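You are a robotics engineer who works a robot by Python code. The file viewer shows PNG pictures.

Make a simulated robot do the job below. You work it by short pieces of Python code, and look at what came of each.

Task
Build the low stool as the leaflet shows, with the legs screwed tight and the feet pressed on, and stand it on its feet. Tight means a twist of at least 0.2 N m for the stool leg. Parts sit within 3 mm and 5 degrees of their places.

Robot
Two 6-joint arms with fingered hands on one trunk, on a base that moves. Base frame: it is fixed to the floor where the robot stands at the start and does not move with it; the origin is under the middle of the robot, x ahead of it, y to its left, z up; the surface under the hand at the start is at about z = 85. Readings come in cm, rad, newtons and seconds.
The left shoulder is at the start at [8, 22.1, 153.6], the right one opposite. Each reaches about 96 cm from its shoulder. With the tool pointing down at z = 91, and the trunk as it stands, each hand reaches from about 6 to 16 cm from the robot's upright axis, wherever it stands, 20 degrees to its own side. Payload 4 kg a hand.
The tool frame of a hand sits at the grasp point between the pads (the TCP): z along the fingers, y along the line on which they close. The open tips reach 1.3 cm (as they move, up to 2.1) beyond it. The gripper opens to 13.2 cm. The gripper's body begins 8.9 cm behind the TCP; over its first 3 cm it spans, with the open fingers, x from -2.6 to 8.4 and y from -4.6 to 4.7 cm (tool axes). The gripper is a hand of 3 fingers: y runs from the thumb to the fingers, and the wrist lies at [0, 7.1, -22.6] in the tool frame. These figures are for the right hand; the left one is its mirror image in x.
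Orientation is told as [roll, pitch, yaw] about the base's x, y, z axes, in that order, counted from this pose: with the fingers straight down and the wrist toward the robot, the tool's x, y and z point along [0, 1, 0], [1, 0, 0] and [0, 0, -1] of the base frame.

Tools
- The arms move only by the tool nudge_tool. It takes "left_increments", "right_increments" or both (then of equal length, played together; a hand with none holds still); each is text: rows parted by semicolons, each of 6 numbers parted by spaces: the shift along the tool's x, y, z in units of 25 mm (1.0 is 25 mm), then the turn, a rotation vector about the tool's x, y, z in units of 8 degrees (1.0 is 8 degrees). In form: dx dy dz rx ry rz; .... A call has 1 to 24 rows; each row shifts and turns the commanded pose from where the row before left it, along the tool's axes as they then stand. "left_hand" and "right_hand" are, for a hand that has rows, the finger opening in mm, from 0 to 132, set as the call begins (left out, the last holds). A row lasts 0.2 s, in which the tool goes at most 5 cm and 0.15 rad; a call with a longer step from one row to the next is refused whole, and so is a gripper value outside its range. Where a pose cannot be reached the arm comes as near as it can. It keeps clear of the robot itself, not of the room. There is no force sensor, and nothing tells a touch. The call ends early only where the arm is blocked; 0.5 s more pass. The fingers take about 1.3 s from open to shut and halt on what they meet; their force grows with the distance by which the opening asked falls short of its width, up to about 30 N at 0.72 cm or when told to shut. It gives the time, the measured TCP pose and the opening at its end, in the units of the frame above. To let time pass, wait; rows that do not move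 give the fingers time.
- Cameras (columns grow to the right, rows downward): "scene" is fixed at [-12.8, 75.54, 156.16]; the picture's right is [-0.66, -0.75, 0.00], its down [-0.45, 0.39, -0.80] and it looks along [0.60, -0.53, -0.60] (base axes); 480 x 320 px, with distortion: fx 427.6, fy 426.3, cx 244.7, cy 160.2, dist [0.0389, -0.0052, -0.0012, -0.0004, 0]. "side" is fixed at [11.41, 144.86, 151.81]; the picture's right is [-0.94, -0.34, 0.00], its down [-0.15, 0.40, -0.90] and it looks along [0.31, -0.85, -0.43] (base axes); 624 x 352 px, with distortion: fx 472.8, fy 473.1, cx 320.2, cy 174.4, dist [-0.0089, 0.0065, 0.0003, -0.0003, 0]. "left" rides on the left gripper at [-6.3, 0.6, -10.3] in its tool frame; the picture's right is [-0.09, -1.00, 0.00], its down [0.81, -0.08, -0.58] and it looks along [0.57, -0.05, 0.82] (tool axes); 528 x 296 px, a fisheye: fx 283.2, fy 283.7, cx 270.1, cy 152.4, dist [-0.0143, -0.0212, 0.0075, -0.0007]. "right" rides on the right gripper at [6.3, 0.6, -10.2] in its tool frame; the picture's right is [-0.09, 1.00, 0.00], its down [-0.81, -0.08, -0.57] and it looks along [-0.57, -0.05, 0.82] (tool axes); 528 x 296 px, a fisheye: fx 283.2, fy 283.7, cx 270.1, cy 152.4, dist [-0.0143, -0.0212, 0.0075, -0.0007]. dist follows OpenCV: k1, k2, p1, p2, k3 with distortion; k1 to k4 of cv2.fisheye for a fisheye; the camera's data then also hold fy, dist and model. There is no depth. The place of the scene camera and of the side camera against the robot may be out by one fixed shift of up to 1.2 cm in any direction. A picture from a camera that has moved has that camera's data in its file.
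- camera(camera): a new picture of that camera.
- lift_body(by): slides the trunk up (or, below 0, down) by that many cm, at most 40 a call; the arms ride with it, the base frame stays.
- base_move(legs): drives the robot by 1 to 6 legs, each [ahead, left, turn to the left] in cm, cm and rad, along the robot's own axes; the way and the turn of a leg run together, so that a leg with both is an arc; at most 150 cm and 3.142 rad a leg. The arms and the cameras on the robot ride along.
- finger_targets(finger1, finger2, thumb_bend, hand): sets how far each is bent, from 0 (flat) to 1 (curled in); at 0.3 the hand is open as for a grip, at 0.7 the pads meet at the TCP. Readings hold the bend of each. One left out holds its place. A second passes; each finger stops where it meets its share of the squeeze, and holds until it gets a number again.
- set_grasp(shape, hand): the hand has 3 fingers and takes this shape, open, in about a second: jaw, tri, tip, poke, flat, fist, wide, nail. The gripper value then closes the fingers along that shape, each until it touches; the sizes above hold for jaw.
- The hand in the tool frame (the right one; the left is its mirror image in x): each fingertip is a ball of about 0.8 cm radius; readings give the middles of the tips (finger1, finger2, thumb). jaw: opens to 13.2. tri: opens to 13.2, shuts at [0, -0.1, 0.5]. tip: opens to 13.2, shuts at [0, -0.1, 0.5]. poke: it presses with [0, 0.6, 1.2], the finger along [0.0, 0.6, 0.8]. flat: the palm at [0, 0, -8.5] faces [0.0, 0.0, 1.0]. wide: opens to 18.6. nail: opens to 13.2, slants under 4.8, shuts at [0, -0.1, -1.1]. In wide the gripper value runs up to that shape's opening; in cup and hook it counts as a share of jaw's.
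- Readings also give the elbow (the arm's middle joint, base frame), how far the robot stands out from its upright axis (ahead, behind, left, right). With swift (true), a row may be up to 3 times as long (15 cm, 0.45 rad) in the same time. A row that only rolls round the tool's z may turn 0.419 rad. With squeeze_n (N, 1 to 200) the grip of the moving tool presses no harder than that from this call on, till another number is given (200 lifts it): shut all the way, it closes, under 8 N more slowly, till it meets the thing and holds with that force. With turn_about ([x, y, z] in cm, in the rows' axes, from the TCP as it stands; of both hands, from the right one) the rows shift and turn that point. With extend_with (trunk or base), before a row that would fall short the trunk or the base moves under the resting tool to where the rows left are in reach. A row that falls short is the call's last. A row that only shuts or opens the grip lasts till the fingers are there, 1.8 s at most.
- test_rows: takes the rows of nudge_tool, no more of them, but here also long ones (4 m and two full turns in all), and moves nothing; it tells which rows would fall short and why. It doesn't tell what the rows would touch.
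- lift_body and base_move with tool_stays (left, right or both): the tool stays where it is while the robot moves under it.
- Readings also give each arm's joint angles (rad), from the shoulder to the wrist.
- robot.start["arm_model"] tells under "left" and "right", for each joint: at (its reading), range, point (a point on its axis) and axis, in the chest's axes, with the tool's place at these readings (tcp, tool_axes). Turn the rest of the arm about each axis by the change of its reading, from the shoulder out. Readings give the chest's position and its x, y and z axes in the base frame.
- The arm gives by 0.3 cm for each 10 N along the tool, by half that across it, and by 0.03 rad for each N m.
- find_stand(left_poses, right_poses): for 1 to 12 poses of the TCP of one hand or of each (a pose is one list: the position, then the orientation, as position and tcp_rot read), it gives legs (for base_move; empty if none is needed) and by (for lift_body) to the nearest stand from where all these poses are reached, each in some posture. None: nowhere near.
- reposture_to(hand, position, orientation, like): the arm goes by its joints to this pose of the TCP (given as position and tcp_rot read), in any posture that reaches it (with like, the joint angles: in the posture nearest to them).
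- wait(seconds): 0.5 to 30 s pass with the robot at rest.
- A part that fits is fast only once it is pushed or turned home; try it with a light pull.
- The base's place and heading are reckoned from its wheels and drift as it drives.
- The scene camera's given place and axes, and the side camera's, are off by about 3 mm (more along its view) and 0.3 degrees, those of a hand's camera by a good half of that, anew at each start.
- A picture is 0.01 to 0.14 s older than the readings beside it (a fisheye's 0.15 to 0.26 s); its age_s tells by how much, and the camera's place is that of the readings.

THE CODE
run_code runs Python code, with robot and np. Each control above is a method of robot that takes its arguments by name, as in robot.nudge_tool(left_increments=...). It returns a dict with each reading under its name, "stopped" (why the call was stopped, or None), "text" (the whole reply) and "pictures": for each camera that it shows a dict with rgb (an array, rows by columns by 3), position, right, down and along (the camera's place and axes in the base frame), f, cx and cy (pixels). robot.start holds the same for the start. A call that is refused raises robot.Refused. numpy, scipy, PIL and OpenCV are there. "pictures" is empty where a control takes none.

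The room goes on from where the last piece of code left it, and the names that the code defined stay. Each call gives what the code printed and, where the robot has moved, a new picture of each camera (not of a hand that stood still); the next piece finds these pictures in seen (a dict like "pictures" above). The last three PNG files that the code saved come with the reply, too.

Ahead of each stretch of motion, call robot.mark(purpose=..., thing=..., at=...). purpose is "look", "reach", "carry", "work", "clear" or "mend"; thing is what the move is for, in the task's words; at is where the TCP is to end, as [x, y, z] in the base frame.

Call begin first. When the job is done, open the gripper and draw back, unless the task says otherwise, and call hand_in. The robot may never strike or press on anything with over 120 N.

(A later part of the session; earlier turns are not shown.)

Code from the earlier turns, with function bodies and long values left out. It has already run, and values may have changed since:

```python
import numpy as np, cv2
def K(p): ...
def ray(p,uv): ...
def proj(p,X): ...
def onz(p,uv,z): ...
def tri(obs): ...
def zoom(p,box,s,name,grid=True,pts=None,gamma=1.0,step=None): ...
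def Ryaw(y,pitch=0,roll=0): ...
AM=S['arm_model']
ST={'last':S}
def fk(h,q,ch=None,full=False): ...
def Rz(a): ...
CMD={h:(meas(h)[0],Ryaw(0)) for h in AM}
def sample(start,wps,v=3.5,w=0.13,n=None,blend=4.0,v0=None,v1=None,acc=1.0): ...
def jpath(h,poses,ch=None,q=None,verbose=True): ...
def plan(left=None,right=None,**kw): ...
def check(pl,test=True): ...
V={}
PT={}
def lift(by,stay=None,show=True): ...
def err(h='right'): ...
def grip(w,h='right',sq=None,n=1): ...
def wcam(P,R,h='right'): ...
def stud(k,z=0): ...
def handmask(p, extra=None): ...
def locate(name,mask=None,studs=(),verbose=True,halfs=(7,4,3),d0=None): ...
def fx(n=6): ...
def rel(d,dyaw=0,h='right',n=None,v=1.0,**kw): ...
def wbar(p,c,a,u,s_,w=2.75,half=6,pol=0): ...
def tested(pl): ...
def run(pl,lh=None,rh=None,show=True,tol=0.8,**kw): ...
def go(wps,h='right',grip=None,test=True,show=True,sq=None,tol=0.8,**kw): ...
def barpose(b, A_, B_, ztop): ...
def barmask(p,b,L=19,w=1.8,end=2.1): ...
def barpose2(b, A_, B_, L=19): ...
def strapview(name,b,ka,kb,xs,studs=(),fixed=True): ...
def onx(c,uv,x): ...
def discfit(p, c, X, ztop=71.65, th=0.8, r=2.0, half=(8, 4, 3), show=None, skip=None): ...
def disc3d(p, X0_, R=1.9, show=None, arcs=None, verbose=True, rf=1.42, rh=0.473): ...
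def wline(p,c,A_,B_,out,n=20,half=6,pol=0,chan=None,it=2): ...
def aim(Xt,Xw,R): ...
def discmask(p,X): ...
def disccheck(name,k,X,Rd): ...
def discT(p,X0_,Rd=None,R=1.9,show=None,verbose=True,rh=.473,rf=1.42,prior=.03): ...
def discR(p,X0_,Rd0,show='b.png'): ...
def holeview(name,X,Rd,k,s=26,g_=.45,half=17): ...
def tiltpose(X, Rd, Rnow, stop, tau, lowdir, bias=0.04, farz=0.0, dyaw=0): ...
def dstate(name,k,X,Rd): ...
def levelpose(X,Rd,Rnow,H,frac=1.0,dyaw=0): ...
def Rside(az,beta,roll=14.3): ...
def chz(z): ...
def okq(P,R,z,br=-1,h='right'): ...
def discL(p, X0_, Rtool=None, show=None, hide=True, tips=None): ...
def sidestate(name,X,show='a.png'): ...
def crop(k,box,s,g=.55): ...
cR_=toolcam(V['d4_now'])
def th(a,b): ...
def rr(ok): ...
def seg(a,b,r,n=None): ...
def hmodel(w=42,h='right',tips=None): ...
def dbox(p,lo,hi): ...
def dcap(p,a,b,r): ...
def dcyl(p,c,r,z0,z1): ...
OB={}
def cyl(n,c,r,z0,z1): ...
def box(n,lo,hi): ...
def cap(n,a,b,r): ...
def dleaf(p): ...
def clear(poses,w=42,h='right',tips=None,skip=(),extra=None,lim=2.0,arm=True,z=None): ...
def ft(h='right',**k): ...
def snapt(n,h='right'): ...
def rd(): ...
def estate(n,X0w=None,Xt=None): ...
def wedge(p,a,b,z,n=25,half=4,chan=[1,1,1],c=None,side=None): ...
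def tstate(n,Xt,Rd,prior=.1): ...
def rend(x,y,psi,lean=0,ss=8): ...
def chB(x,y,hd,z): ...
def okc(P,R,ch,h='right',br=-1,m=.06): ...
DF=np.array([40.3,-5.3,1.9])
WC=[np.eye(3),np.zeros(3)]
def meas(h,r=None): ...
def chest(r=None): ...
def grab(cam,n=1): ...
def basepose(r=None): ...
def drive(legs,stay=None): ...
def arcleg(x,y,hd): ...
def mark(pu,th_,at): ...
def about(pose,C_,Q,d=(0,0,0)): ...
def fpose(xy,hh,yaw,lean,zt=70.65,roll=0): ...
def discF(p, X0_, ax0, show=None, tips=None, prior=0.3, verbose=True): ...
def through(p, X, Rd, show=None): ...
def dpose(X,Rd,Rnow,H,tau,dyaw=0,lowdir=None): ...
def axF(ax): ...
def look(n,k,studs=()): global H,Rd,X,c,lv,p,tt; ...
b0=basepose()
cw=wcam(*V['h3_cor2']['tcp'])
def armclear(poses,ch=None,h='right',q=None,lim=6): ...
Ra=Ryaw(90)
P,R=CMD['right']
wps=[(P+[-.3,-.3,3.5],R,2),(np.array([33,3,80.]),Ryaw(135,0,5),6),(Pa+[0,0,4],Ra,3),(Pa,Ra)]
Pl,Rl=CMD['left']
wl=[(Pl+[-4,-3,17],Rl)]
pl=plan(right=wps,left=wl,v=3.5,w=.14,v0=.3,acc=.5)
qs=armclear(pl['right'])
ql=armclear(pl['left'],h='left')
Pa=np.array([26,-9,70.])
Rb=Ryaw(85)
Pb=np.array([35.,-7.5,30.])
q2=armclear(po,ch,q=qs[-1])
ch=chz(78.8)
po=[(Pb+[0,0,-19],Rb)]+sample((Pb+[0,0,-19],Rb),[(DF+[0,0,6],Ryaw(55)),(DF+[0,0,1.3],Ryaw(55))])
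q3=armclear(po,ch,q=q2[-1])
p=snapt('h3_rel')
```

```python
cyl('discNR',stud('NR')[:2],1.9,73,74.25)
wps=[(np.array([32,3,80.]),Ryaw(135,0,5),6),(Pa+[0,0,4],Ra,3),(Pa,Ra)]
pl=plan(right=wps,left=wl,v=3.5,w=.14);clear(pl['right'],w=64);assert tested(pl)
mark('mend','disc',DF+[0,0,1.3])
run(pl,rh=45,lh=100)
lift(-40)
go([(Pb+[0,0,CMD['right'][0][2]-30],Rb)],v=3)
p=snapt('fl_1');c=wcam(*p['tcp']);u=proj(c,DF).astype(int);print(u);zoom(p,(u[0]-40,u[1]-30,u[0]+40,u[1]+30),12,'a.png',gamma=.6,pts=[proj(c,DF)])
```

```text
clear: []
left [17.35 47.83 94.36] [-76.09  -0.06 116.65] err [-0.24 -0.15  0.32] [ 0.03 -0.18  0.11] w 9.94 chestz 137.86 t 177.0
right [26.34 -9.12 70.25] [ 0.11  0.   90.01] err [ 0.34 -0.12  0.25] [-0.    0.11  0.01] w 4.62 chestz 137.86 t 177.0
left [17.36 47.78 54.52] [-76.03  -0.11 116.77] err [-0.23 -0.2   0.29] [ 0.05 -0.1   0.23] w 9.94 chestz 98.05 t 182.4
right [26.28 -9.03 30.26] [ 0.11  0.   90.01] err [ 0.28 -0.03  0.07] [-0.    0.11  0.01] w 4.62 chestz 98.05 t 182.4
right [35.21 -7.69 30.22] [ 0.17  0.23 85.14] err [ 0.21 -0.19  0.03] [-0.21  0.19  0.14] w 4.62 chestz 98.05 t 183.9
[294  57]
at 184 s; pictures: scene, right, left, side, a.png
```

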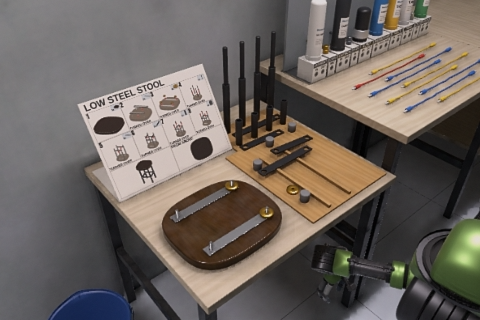

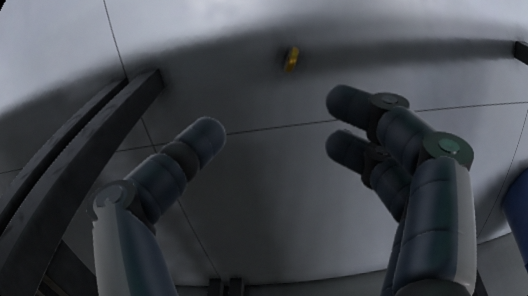

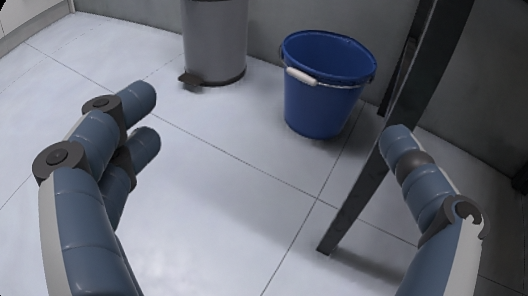

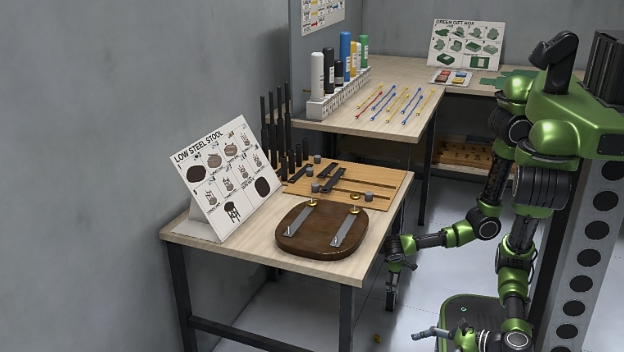

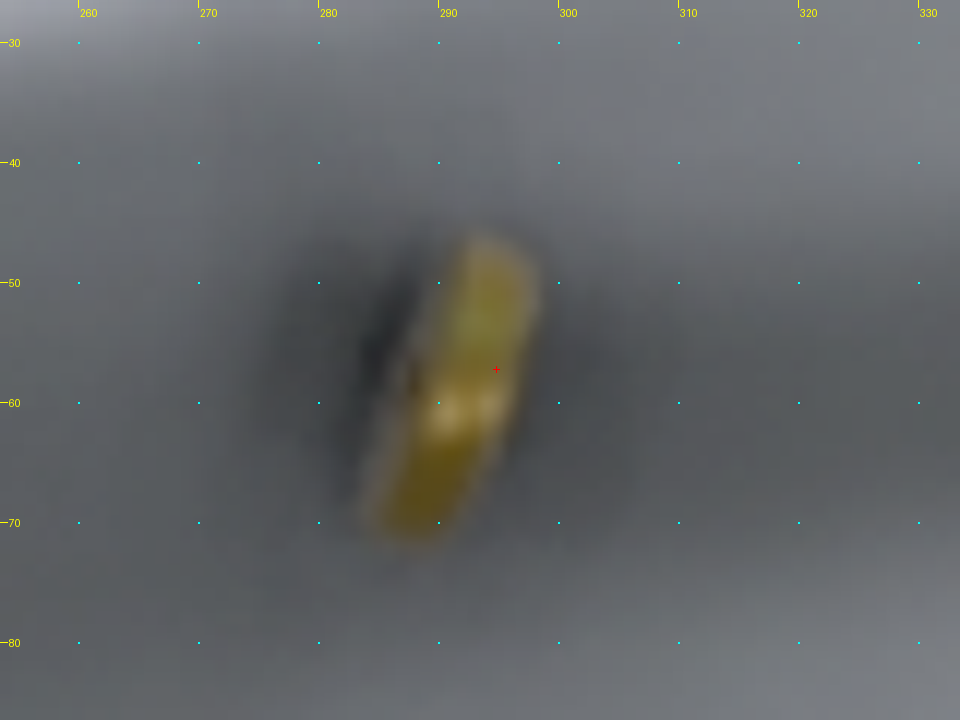

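```python
e1,e2=onz(c,(295.5,47),1.9),onz(c,(287.5,71.5),1.9);d=e2-e1;psi_=np.degrees(np.arctan2(d[1],d[0]))+90;print(e1,e2,psi_);DF=(e1+e2)/2
lift(-19)
Rf=Ryaw(psi_%180);w=(DF+[0,0,5.2],Rf)
pl=plan(right=[w],v=2);armclear(pl['right'])
go([w],v=2)
p=snapt('fl_2');c=wcam(*p['tcp']);u=proj(c,DF).astype(int);print(u);zoom(p,(u[0]-60,u[1]-45,u[0]+60,u[1]+45),9,'a.png',gamma=.6,pts=[proj(c,DF)])
```

```text
[38.81 -5.    1.9 ] [42.25 -6.65  1.9 ] 64.30352122563218
left [17.31 47.75 35.48] [-76.09  -0.11 116.71] err [-0.28 -0.23  0.25] [ 0.08 -0.15  0.17] w 9.94 chestz 79.0 t 186.6
right [35.2  -7.52 11.17] [ 0.06  0.23 85.14] err [ 0.2  -0.02 -0.02] [-0.22  0.08  0.14] w 4.62 chestz 79.0 t 186.6
 arm: [('base', (3.5, 0))]
right [40.47 -5.65  6.98] [ 0.23  0.06 64.57] err [-0.06  0.17 -0.12] [0.05 0.23 0.27] w 4.62 chestz 79.01 t 188.2
[270  91]
at 188 s; pictures: scene, right, left, side, a.png
```

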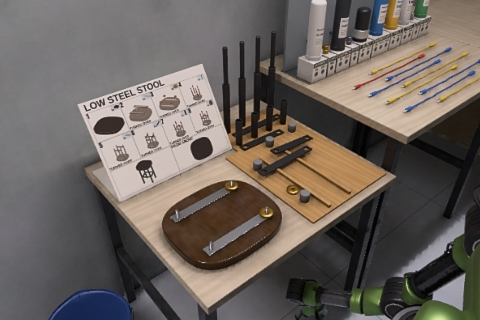

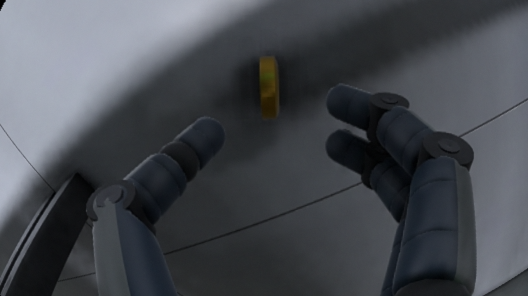

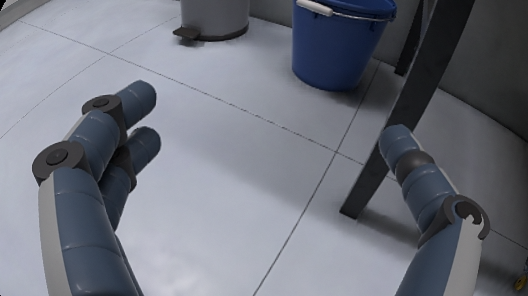

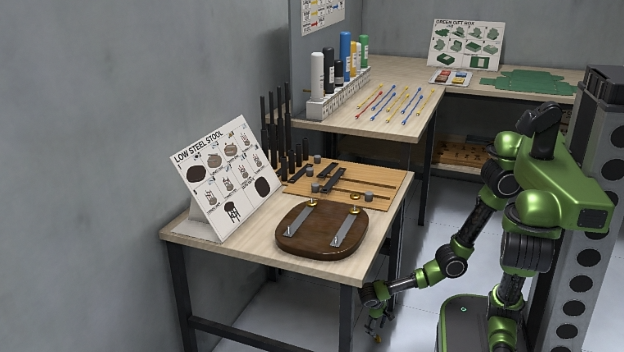

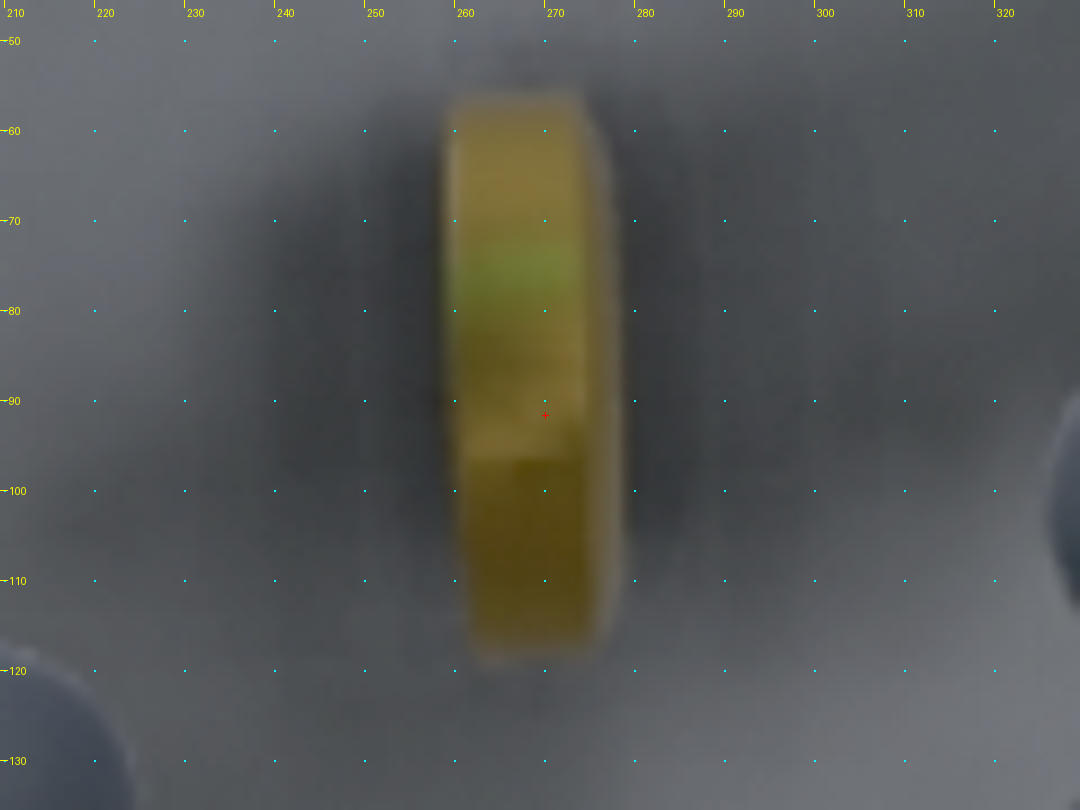

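```python
P,R=p['tcp'];d1,d2=ray(c,(266.8,56.2)),ray(c,(269,118.3));d1/=np.linalg.norm(d1);d2/=np.linalg.norm(d2)
half=np.arccos(d1@d2)/2;m=(d1+d2)/np.linalg.norm(d1+d2);Cw=c['position']+m*1.9/np.sin(half);print(Cw)
Cw=c['position']+m*(1.9-c['position'][2])/m[2];n_=np.cross(d1,d2);n_/=np.linalg.norm(n_);print(Cw,n_,np.degrees(np.arctan2(n_[1],n_[0])))
e1,e2=onz(c,(266.8,56.2),1.9),onz(c,(269,118.3),1.9);d=e2-e1;psi_=(np.degrees(np.arctan2(d[1],d[0]))+90)%180;print(psi_)
Rf=Ryaw(psi_);Pf=Cw+Rf[:,1]*.12+[0,0,.45+.5]
go([(Pf-err('right')*[1,1,0],Rf)],v=1.3,v1=.4)
p=snapt('fl_3');zoom(p,(170,60,380,220),5,'a.png',gamma=.6)
```

```text
[40.45 -5.93  1.25]
[40.23 -5.79  1.9 ] [-0.48 -0.87  0.02] -119.01551384083658
60.98448615916344
right [40.41 -5.95  2.85] [-0.23  0.   61.08] err [ 0.06 -0.09 -0.  ] [-0.11 -0.2   0.09] w 4.62 chestz 79.01 t 189.4
at 189 s; pictures: scene, right, side, a.png
```

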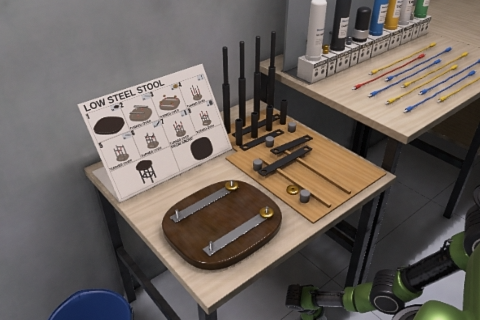

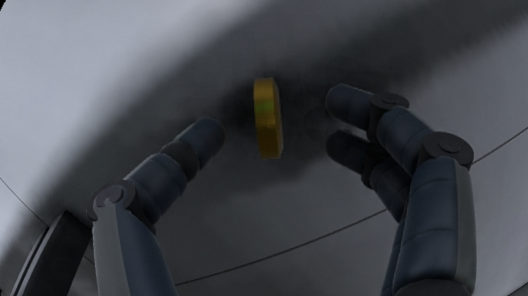

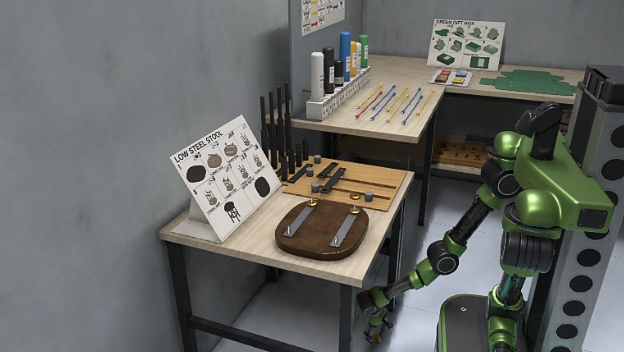

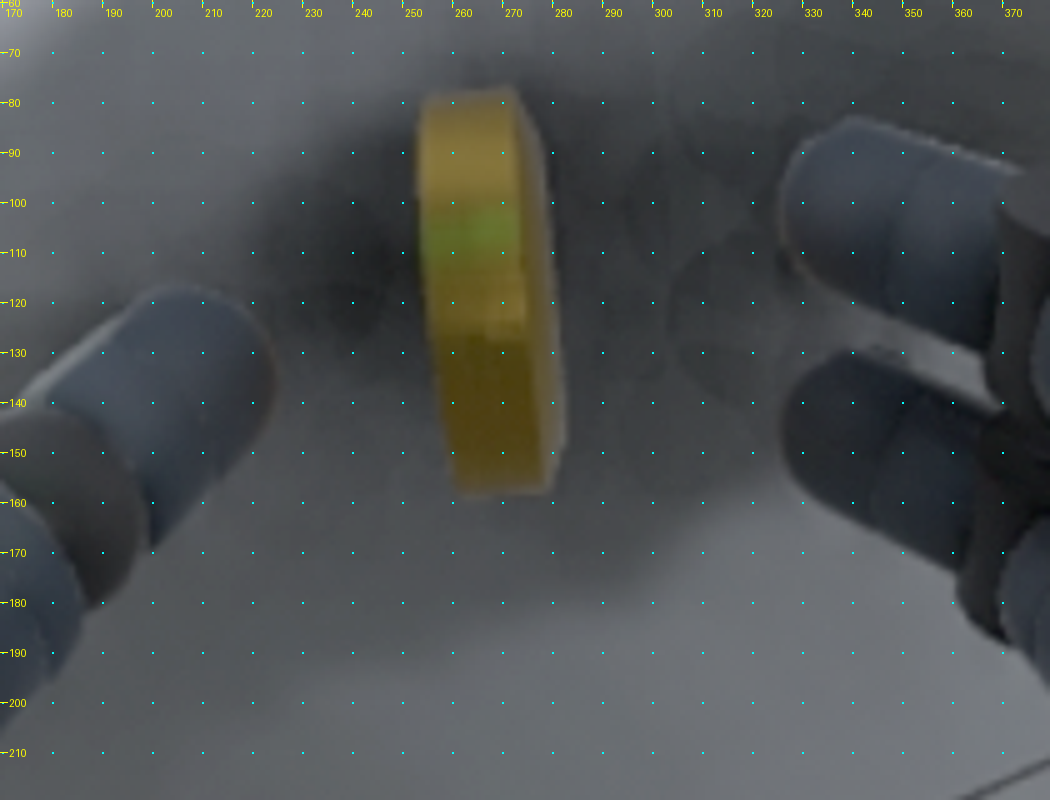

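```python
d1,d2=ray(cR_,(263.2,77.6)),ray(cR_,(269.8,158));d1/=np.linalg.norm(d1);d2/=np.linalg.norm(d2)
half=np.arccos(d1@d2)/2;m=(d1+d2)/np.linalg.norm(d1+d2);Ct=cR_['position']+m*1.9/np.sin(half);P,R=p['tcp'];print(Ct,P+R@Ct)
c2=wcam(*V['fl_2']['tcp']);c3=wcam(P,R);c1=wcam(*V['fl_1']['tcp'])
print(tri([(c2,(267.9,87.2)),(c3,(266.5,117.8))]),tri([(c1,(291.5,59.2)),(c2,(267.9,87.2)),(c3,(266.5,117.8))]))
```

```text
[ 0.09 -0.36  1.5 ] [40.17 -6.23  1.35]
(array([40.07, -5.87,  2.03]), [array([-2.6, -0.7]), array([3.3, 0.7])]) (array([40.26, -5.88,  1.87]), [array([-0.8, -1.6]), array([-1.1,  1. ]), array([5.4, 2.4])])
at 189 s; pictures: none, as the robot has not moved
```

```python
P,R=CMD['right'];rel(R[:,1]*-.15+[0,0,-.6],v=.6)
grip(0,sq=15)
p=snapt('fl_4');zoom(p,(170,60,380,220),5,'a.png',gamma=.6)
```

```text
right [40.51 -5.97  2.3 ] [-0.23  0.   61.08] err [0.24 0.02 0.05] [-0.11 -0.2   0.09] w 4.62 chestz 79.01 t 190.2
right [40.47 -5.99  2.26] [-0.23  0.   61.08] err [0.2  0.   0.01] [-0.11 -0.2   0.09] w 0.69 chestz 79.0 t 192.6
tips [[1.14, 0.9, 0.46], [-1.24, 1.11, 0.53], [-0.02, -1.08, 0.29]] bend [0.7, 0.68, 0.68]
at 193 s; pictures: scene, right, side, a.png
```

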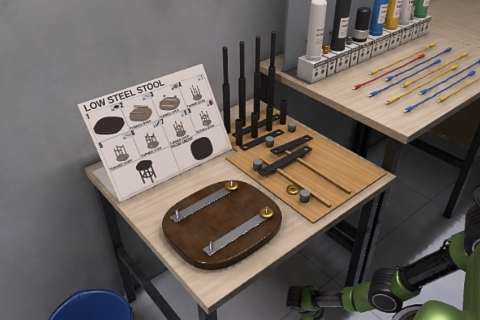

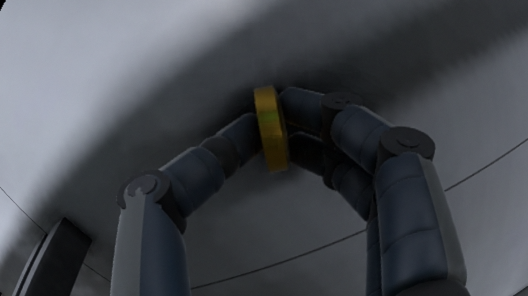

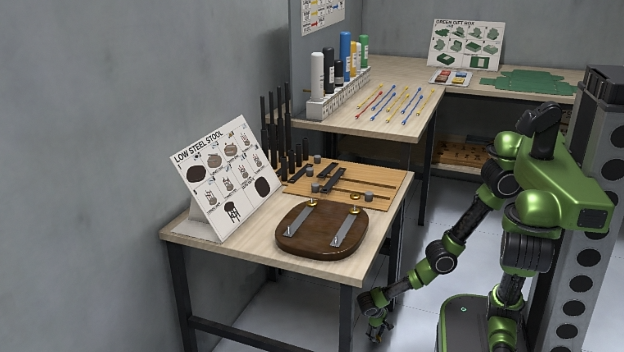

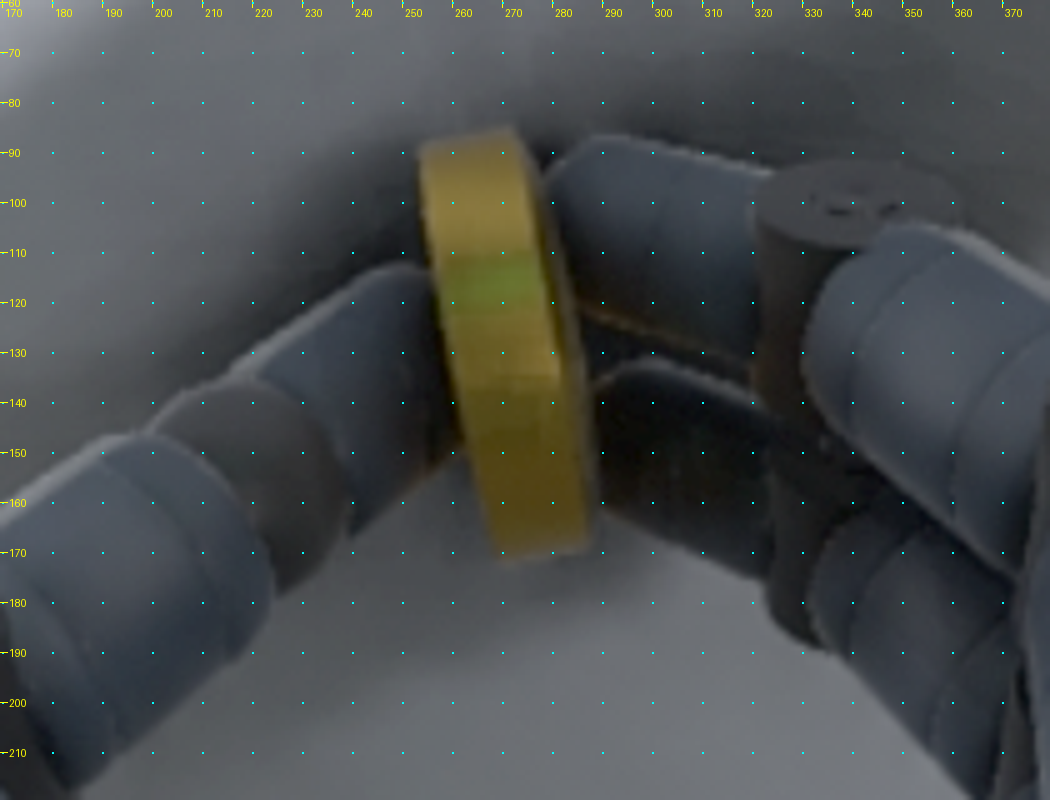

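```python
P,R=CMD['right']
wps=[(P+[-1,0,7],R,4),(np.array([33.5,-8,21.]),Ryaw(88),5),(np.array([26.5,-9,35.]),Ryaw(105))]
pl=plan(right=wps,v=3,v0=.6,acc=.6);check(pl);clear(pl['right'],w=8,lim=6);qs=armclear(pl['right'])
for dz in (10,20,30,40):armclear([(wps[-1][0]+[0,0,dz],wps[-1][1])],chz(79+dz),q=qs[-1]);clear([(wps[-1][0]+[0,0,dz],wps[-1][1])],w=8,lim=5)
for stn in [(5.95,-6.67,30),(8,-6,30),(9,-4,25)]:
  for z in (125,131,137):
    ch=chB(*stn,z);print(stn,z,end=' ')
    for nm,X_,ln in [('down',(70.5,1,73),-25),('FLc',(76.3,3.8,71.7),0),('FL',(61.7,33.7,77),0),('NLc',(38.6,4.3,71.7),0),('NL',(46.7,33.8,77),0)]:
        print(nm,rr([y for y in range(40,260,5) if okc(X_,Ryaw(y,ln),ch) is not None]),end=' ')
    print()
```

```text
right n 15 min margin -0.22 maxstep 0.17 bad [6, 7, 8, 9, 10, 11, 12, 13, 14] qend [-0.45 -0.17  0.    2.34 -0.87 -2.22 -1.76]
right hand would fall short: row 8, 9, 10, 11, 12, 13, 14, 15 (row 8: joint 5 at its end (1 is at the shoulder); short by 3.1 cm and 0.087 rad; the last pose is in reach with the trunk moved by 10.0 cm; with extend_with the robot looks for a place from which the rows are in reach)
right fingertips at the last pose, as now bent (base frame): [[25.3, -8.5, 34.5], [27.6, -7.7, 34.5], [27.0, -10.2, 34.7]]
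clear: [('base', (4.01, 7, (6.9, 0.6, -11.2)))]
 arm: [('base', (5.3, 3))]
 arm: [('table', (4.7, 0))]
clear: []
 arm: [('table', (4.1, 0))]
clear: [('table', (4.26, 0, (0.0, 1.0, -14.0)))]
 arm: []
clear: []
 arm: []
clear: []
(5.95, -6.67, 30) 125 down [[85, 190], [220, 255]] FLc [[75, 195], [215, 255]] FL [[150, 225], [245, 255]] NLc [[155, 230], [250, 255]] NL [[135, 235]] 
(5.95, -6.67, 30) 131 down [[40, 190], [220, 255]] FLc [[95, 195], [215, 255]] FL [[170, 225], [245, 255]] NLc [[140, 230], [250, 255]] NL [[120, 235]] 
(5.95, -6.67, 30) 137 down [[40, 190], [220, 255]] FLc [[130, 195], [215, 255]] FL [[205, 225], [245, 255]] NLc [[125, 230], [250, 255]] NL [[150, 235], [255, 255]] 
(8, -6, 30) 125 down [[90, 190], [220, 255]] FLc [[90, 195], [215, 255]] FL [[135, 225], [250, 255]] NLc [[155, 230], [255, 255]] NL [[145, 235]] 
(8, -6, 30) 131 down [[50, 190], [220, 255]] FLc [[70, 195], [215, 255]] FL [[160, 225], [245, 255]] NLc [[145, 235], [250, 255]] NL [[100, 235]] 
(8, -6, 30) 137 down [[40, 190], [220, 255]] FLc [[110, 195], [215, 255]] FL [[185, 225], [245, 255]] NLc [[130, 235], [250, 255]] NL [[140, 240]] 
(9, -4, 25) 125 down [[90, 190], [220, 255]] FLc [[90, 195], [215, 255]] FL [[135, 225], [250, 255]] NLc [[155, 230], [250, 255]] NL [[145, 235]] 
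(9, -4, 25) 131 down [[50, 190], [220, 255]] FLc [[70, 195], [215, 255]] FL [[155, 225], [245, 255]] NLc [[140, 230], [250, 255]] NL [[45, 45], [115, 235]] 
(9, -4, 25) 137 down [[40, 190], [220, 255]] FLc [[110, 195], [215, 255]] FL [[185, 225], [245, 255]] NLc [[125, 235], [250, 255]] NL [[135, 240]]
at 193 s; pictures: scene, side
```

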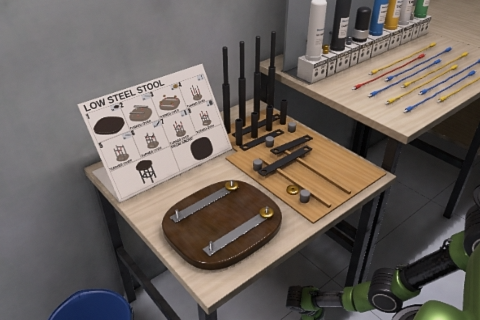

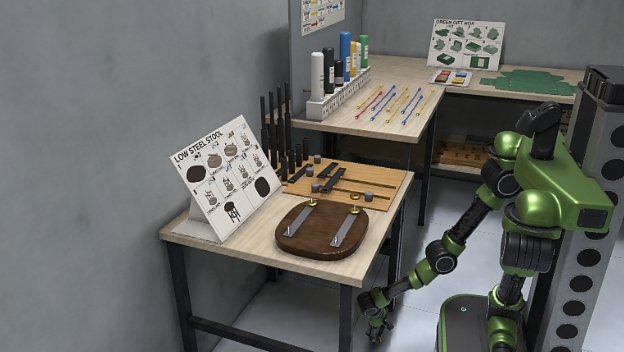

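```python
wps=[(P+[-.7,0,6],Ryaw(80),3),(np.array([35,-8,19.]),Ryaw(118),5),(np.array([28.5,-9,32.]),Ryaw(135))]
pl=plan(right=wps,v=3.5,w=.14,v0=.6,acc=.6);check(pl);o=clear(pl['right'],w=8,lim=6);qs=armclear(pl['right'])
for dz in (10,20,30,40):armclear([(wps[-1][0]+[0,0,dz],wps[-1][1])],chz(79+dz),q=qs[-1]);clear([(wps[-1][0]+[0,0,dz],wps[-1][1])],w=8,lim=5)
```

```text
right n 15 min margin 0.20 maxstep 0.16 bad [] qend [-0.42 -0.27  0.    2.33 -0.7  -1.81 -2.05]
every row is in reach
right fingertips at the last pose, as now bent (base frame): [[27.2, -9.3, 31.4], [28.8, -7.5, 31.4], [29.5, -9.9, 31.6]]
clear: [('base', (4.34, 13, (1.2, 2.9, -0.9)))]
 arm: [('base', (4.2, 4))]
 arm: [('table', (5.8, 0))]
clear: []
 arm: [('table', (3.0, 0)), ('tray', (5.5, 0))]
clear: [('table', (2.75, 0, (0.0, 1.0, -14.0)))]
 arm: []
clear: [('table', (1.81, 0, (0.0, -4.4, -4.1))), ('tray', (4.38, 0, (0.0, -4.1, -5.7)))]
 arm: []
clear: [('table', (4.38, 0, (0.0, -1.9, -0.5)))]
at 193 s; pictures: scene, side
```

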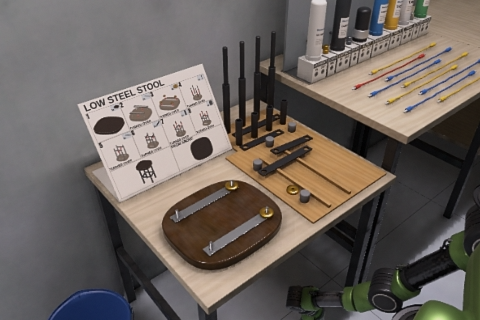

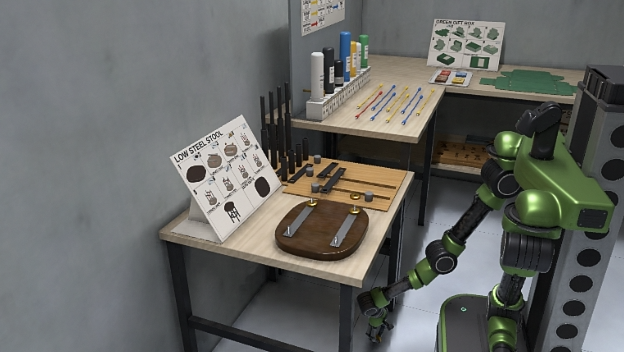

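```python
wps[-1]=(np.array([27.5,-9,32.]),Ryaw(135))
go(wps,v=3.5,w=.14,v0=.6,acc=.6)
assert ST['last']['right_width']>.45
lift(40);lift(11)
p=snapt('fl_5');zoom(p,(170,60,380,220),5,'a.png',gamma=.8)
```

```text
right [27.73 -9.08 31.83] [ -0.06   0.23 134.93] err [ 0.23 -0.08 -0.17] [-0.12 -0.2  -0.07] w 0.7 chestz 79.0 t 196.1
left [17.4  47.79 75.36] [-75.92  -0.06 116.6 ] err [-0.19 -0.19  0.5 ] [-0.05 -0.03  0.06] w 9.94 chestz 118.63 t 201.5
right [27.69 -9.2  71.79] [ -0.06   0.17 134.93] err [ 0.19 -0.2   0.16] [-0.08 -0.16 -0.07] w 0.69 chestz 118.63 t 201.5
left [17.32 47.87 86.33] [-76.03  -0.06 116.6 ] err [-0.27 -0.11  0.47] [ 0.   -0.13  0.06] w 9.94 chestz 129.76 t 203.6
right [27.67 -9.2  82.87] [ -0.06   0.17 134.93] err [ 0.17 -0.2   0.24] [-0.08 -0.16 -0.07] w 0.67 chestz 129.76 t 203.6
at 204 s; pictures: scene, right, left, side, a.png
```

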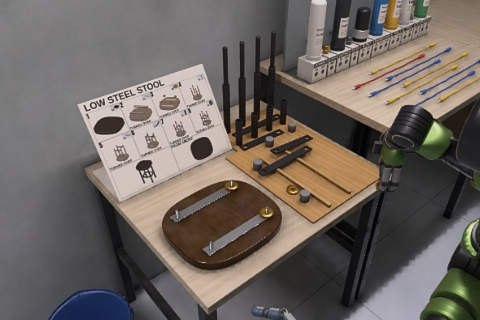

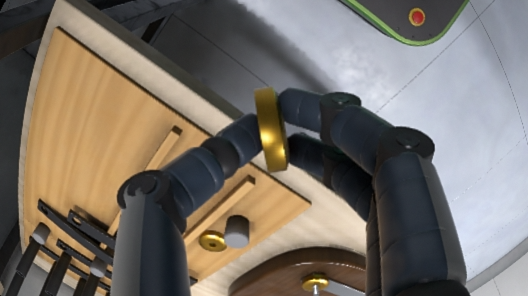

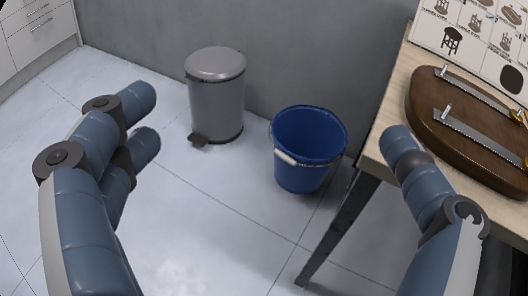

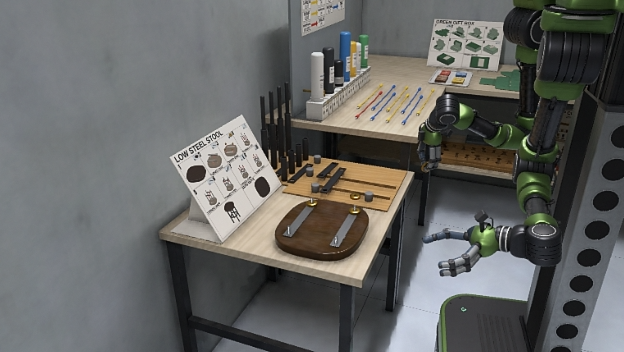

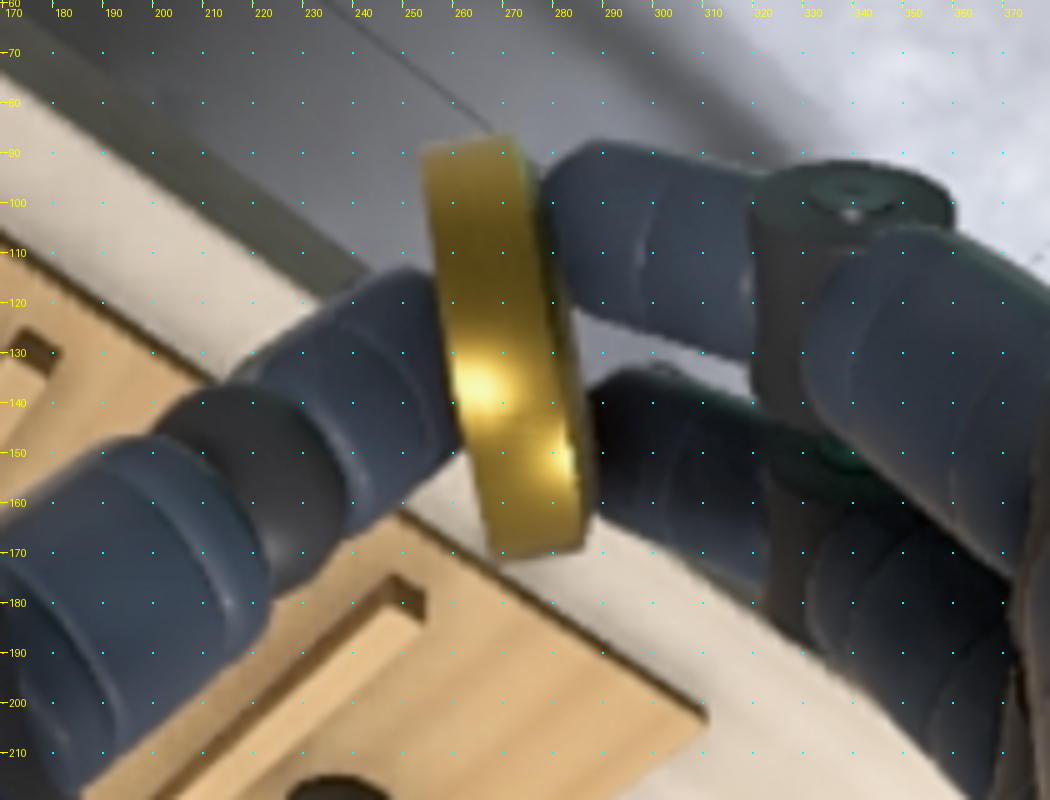

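```python
d1,d2=ray(cR_,(262.8,88)),ray(cR_,(277.3,170.6));d1/=np.linalg.norm(d1);d2/=np.linalg.norm(d2)
half=np.arccos(d1@d2)/2;m=(d1+d2)/np.linalg.norm(d1+d2);Ct=cR_['position']+m*1.9/np.sin(half);print(Ct)
for k in ('base','tlegNR','tlegNL'):OB.pop(k)
LOWP=Ct+[0,-.42,1.9];Rs=Ryaw(176,-28);Ps=aim(LOWP,(70.5,1.5,70.67+.1),Rs)
mark('mend','disc',Ps)
r=drive([arcleg(8,-6,30)])
wps=[(Ps+[-4,-1,6],Rs,4),(Ps+[0,0,2.2],Rs)]
pl=plan(right=wps,v=3.5);check(pl);clear(pl['right'],w=8,lim=4);clear([(Ps,Rs)],w=8,lim=4);clear([(Ps+[0,0,1],Rs)],w=46,lim=4)
p=snapt('r2_0');c,tt=locate('r2_0',handmask(p),halfs=(12,7,4,3));zoom(p,(0,0,528,296),2.5,'a.png',pts=np.r_[p['edges'],proj(c,np.array([stud(k,3) for k in ('FR','NR','FL','NL')]+[PT['disc2'],PT['foot2'],PT['foot1']]))],grid=False)
```

```text
[-0.15 -0.21  0.8 ]
left [17.17 45.77 86.37] [-76.03  -0.23 137.34] err [-0.25 -0.85  0.51] [0.16 0.01 0.4 ] w 9.94 chestz 129.67 t 205.6
right [47.11 -3.9  82.87] [ -0.17   0.17 155.56] err [ 0.54 -0.56  0.24] [ 0.09 -0.23  0.16] w 0.67 chestz 129.67 t 205.6
base [ 8.16 -5.38  0.  ] 29.10625599264582
right n 10 min margin 0.20 maxstep 0.18 bad [] qend [ 0.09  0.46  0.    1.25 -0.1  -1.53 -2.66]
every row is in reach
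right fingertips at the last pose, as now bent (base frame): [[70.5, -0.3, 76.0], [70.6, 2.1, 76.0], [72.5, 0.8, 75.2]]
clear: [('foot1', (2.63, 9, (1.2, 1.2, 0.5))), ('sl1', (2.8, 9, (0.0, -3.6, -8.2))), ('tray', (3.23, 9, (0.0, -1.2, 0.4))), ('table', (3.71, 9, (0.0, -1.2, 0.4))), ('rodB', (3.88, 9, (1.2, 1.2, 0.5)))]
clear: [('tray', (1.03, 0, (0.0, -1.2, 0.4))), ('table', (1.51, 0, (0.0, -1.2, 0.4))), ('sl1', (1.65, 0, (0.0, -1.9, -11.5))), ('foot1', (1.68, 0, (1.2, 2.1, -0.2))), ('rodB', (2.43, 0, (1.2, 1.2, 0.5))), ('b3', (3.07, 0, (0.0, -2.8, -1.8))), ('leaflet', (3.39, 0, (0.0, -4.4, -4.1)))]
clear: [('tray', (1.14, 0, (0.0, -3.2, 0.4))), ('foot1', (1.3, 0, (1.2, 3.2, 0.5))), ('table', (1.62, 0, (0.0, -3.2, 0.4))), ('sl1', (2.23, 0, (0.0, -1.9, -11.5))), ('b3', (2.8, 0, (0.0, -3.2, 0.4))), ('leaflet', (3.06, 0, (0.0, -5.2, -4.6))), ('rodB', (3.53, 0, (1.2, 3.2, 0.5)))]
loc r2_0 n 27 0 med 0.05 d [-0.23  0.23  0.02] [0.15 0.1  0.2 ] sd [0.11 0.12 0.12] tool [46.86 -3.57 82.99] [ -0.03   0.05 155.76]
at 206 s; pictures: scene, right, left, side, a.png
```

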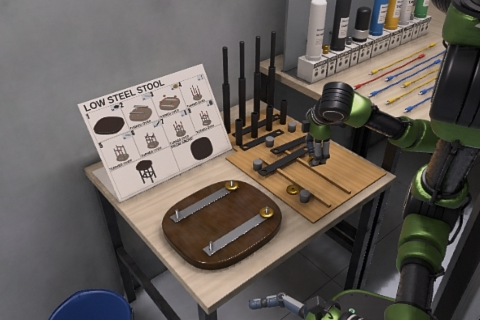

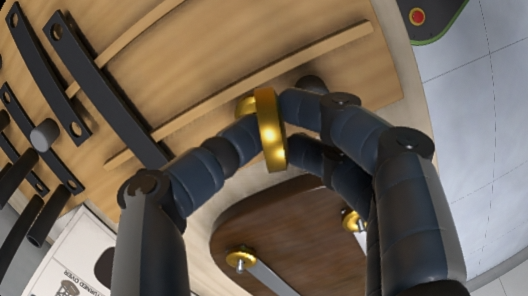

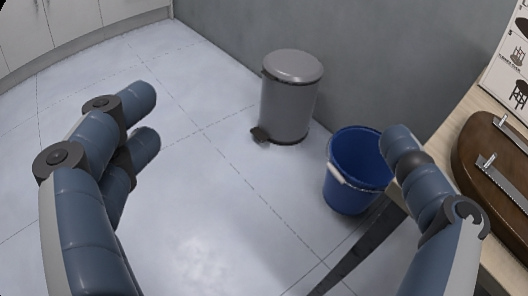

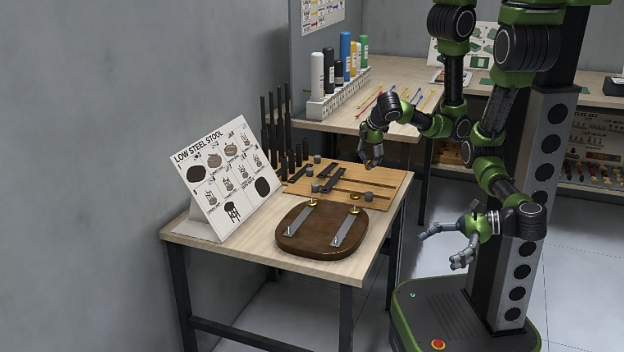

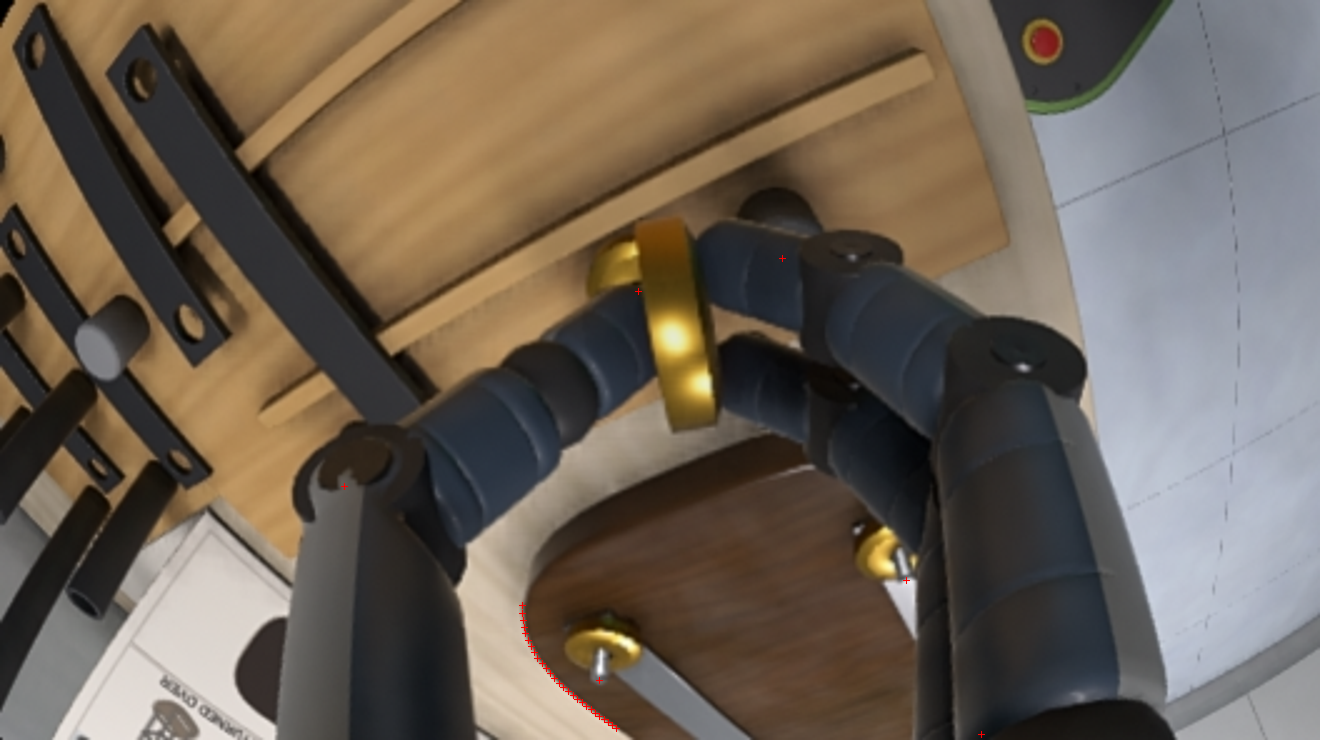

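```python
def shiftW(d,dth=0,about_=None):
    Q=Rz(dth);a=np.zeros(3) if about_ is None else np.array(about_,float)*[1,1,0];t=a-Q@a+np.array(d,float)
    WC[0]=Q@WC[0];WC[1]=Q@WC[1]+t
    for h in AM:CMD[h]=(Q@CMD[h][0]+t,Q@CMD[h][1])
CMD['right']=(meas('right')[0]-[.1,-.05,.2],meas('right')[1]);CMD['left']=(meas('left')[0]-[-.2,-.1,.45],meas('left')[1])
shiftW((-.22,.28,0),.15,(47,0,0))
Rs=Ryaw(179,-26);Ps=aim(LOWP,(70.6,1.7,70.67+.05),Rs)
wps=[(Ps+[-4,-1,6],Rs,4),(Ps+[0,0,2.2],Rs,1),(Ps+[0,0,.25],Rs)]
pl=plan(right=wps,v=3.5,v1=.3,acc=.6);clear(pl['right'],w=8,lim=3)
go(wps,v=3.5,v1=.3,acc=.6)
p=snapt('r2_1');c=wcam(*p['tcp']);zoom(p,(100,20,420,270),4,'a.png',gamma=.8,pts=proj(c,np.array([[77.5,4.8,70.67],[70.6,1.7,70.67],PT['foot1'],PT['b3a']])))
```

```text
clear: [('tray', (1.29, 11, (0.0, -1.2, 0.4))), ('foot1', (1.77, 11, (1.2, 2.1, -0.2))), ('table', (1.77, 11, (0.0, -1.2, 0.4))), ('sl1', (2.47, 11, (0.0, -1.9, -11.5))), ('rodB', (2.68, 11, (1.2, 1.2, 0.5)))]
right [71.27  1.43 73.81] [  0.17 -25.95 178.91] err [ 0.05 -0.11  0.14] [-0.16 -0.04 -0.01] w 0.66 chestz 129.8 t 208.4
at 208 s; pictures: scene, right, side, a.png
```

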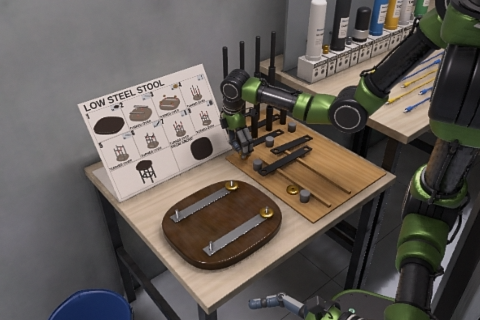

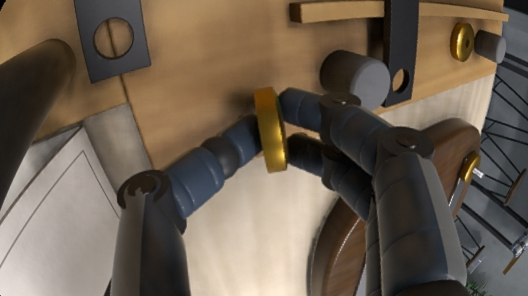

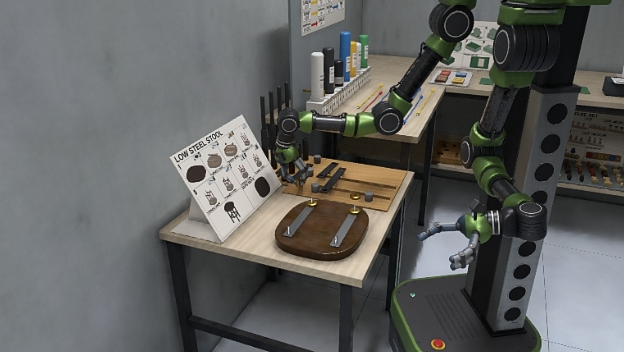

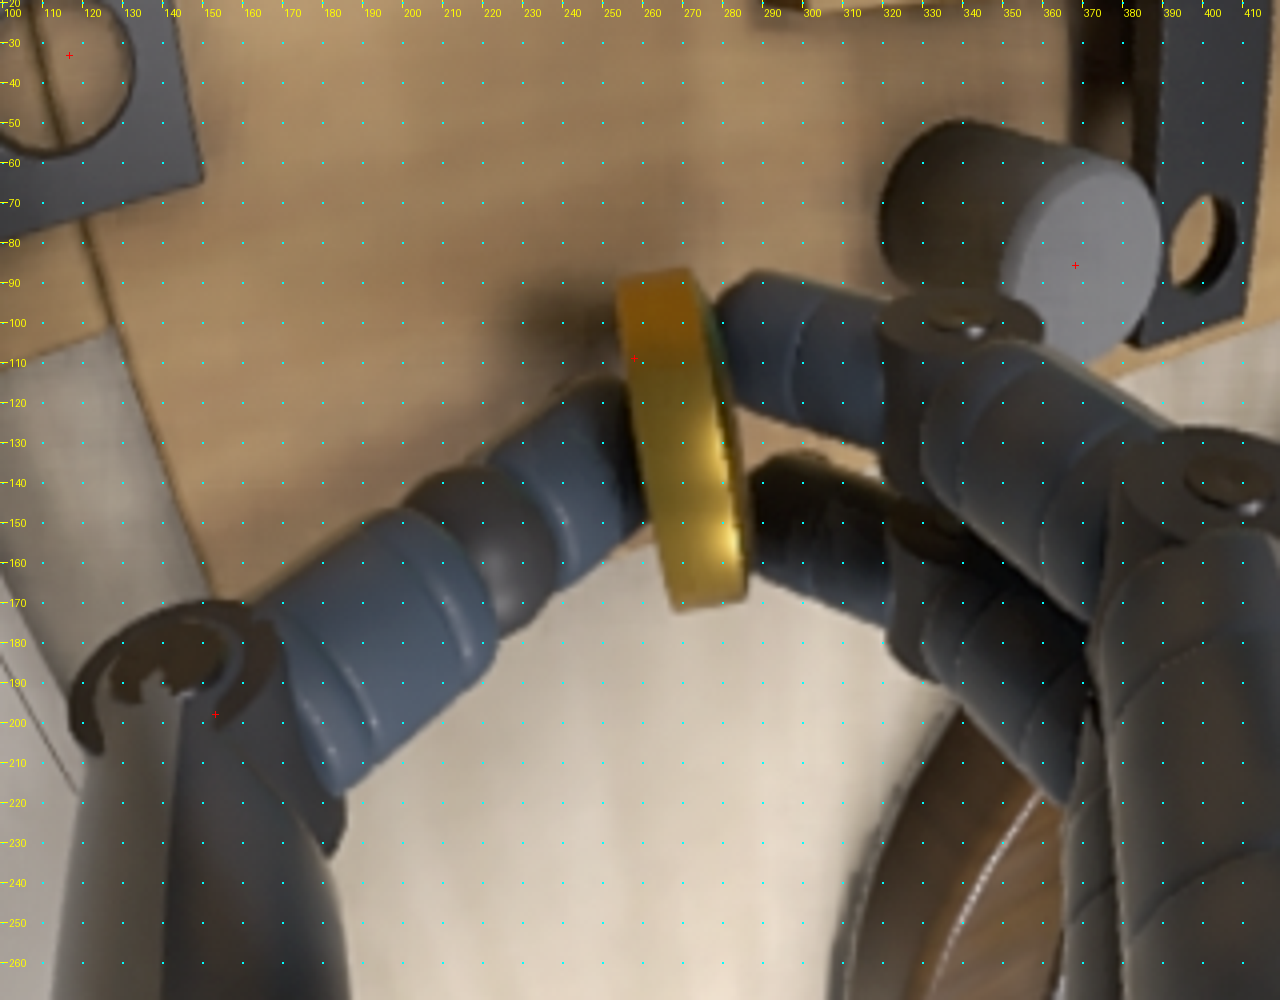

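```python
rel([0,0,-.45],v=.45,n=1)
P,R=CMD['right']
wps=[(P+[.3,0,.3],R,.1),(P+[1.8,0,.45],R)]
pl=plan(right=wps,v=.25,v0=.25,v1=.25);print(len(pl['right']));clear(pl['right'],w=43,lim=3)
run(pl,rh=43)
p=snapt('r2_2');zoom(p,(100,20,420,270),4,'a.png',gamma=.8)
```

```text
right [71.23  1.59 73.3 ] [  0.17 -25.95 178.91] err [0.01 0.05 0.08] [-0.16 -0.04 -0.01] w 0.66 chestz 129.8 t 209.0
8
clear: [('tray', (0.24, 0, (0.0, -3.0, 0.4))), ('foot1', (0.66, 0, (1.2, 3.0, 0.5))), ('table', (0.72, 0, (0.0, -3.0, 0.4))), ('leaflet', (1.3, 7, (0.0, -5.2, -4.6))), ('sl1', (1.89, 7, (5.6, 0.6, -11.1))), ('rodB', (2.71, 0, (1.2, 3.0, 0.5))), ('b3', (2.83, 3, (0.0, -3.0, 0.4)))]
right [72.98  1.44 73.82] [  0.17 -25.95 178.91] err [-0.04 -0.1   0.15] [-0.16 -0.04 -0.01] w 4.32 chestz 129.8 t 211.1
at 211 s; pictures: scene, right, side, a.png
```

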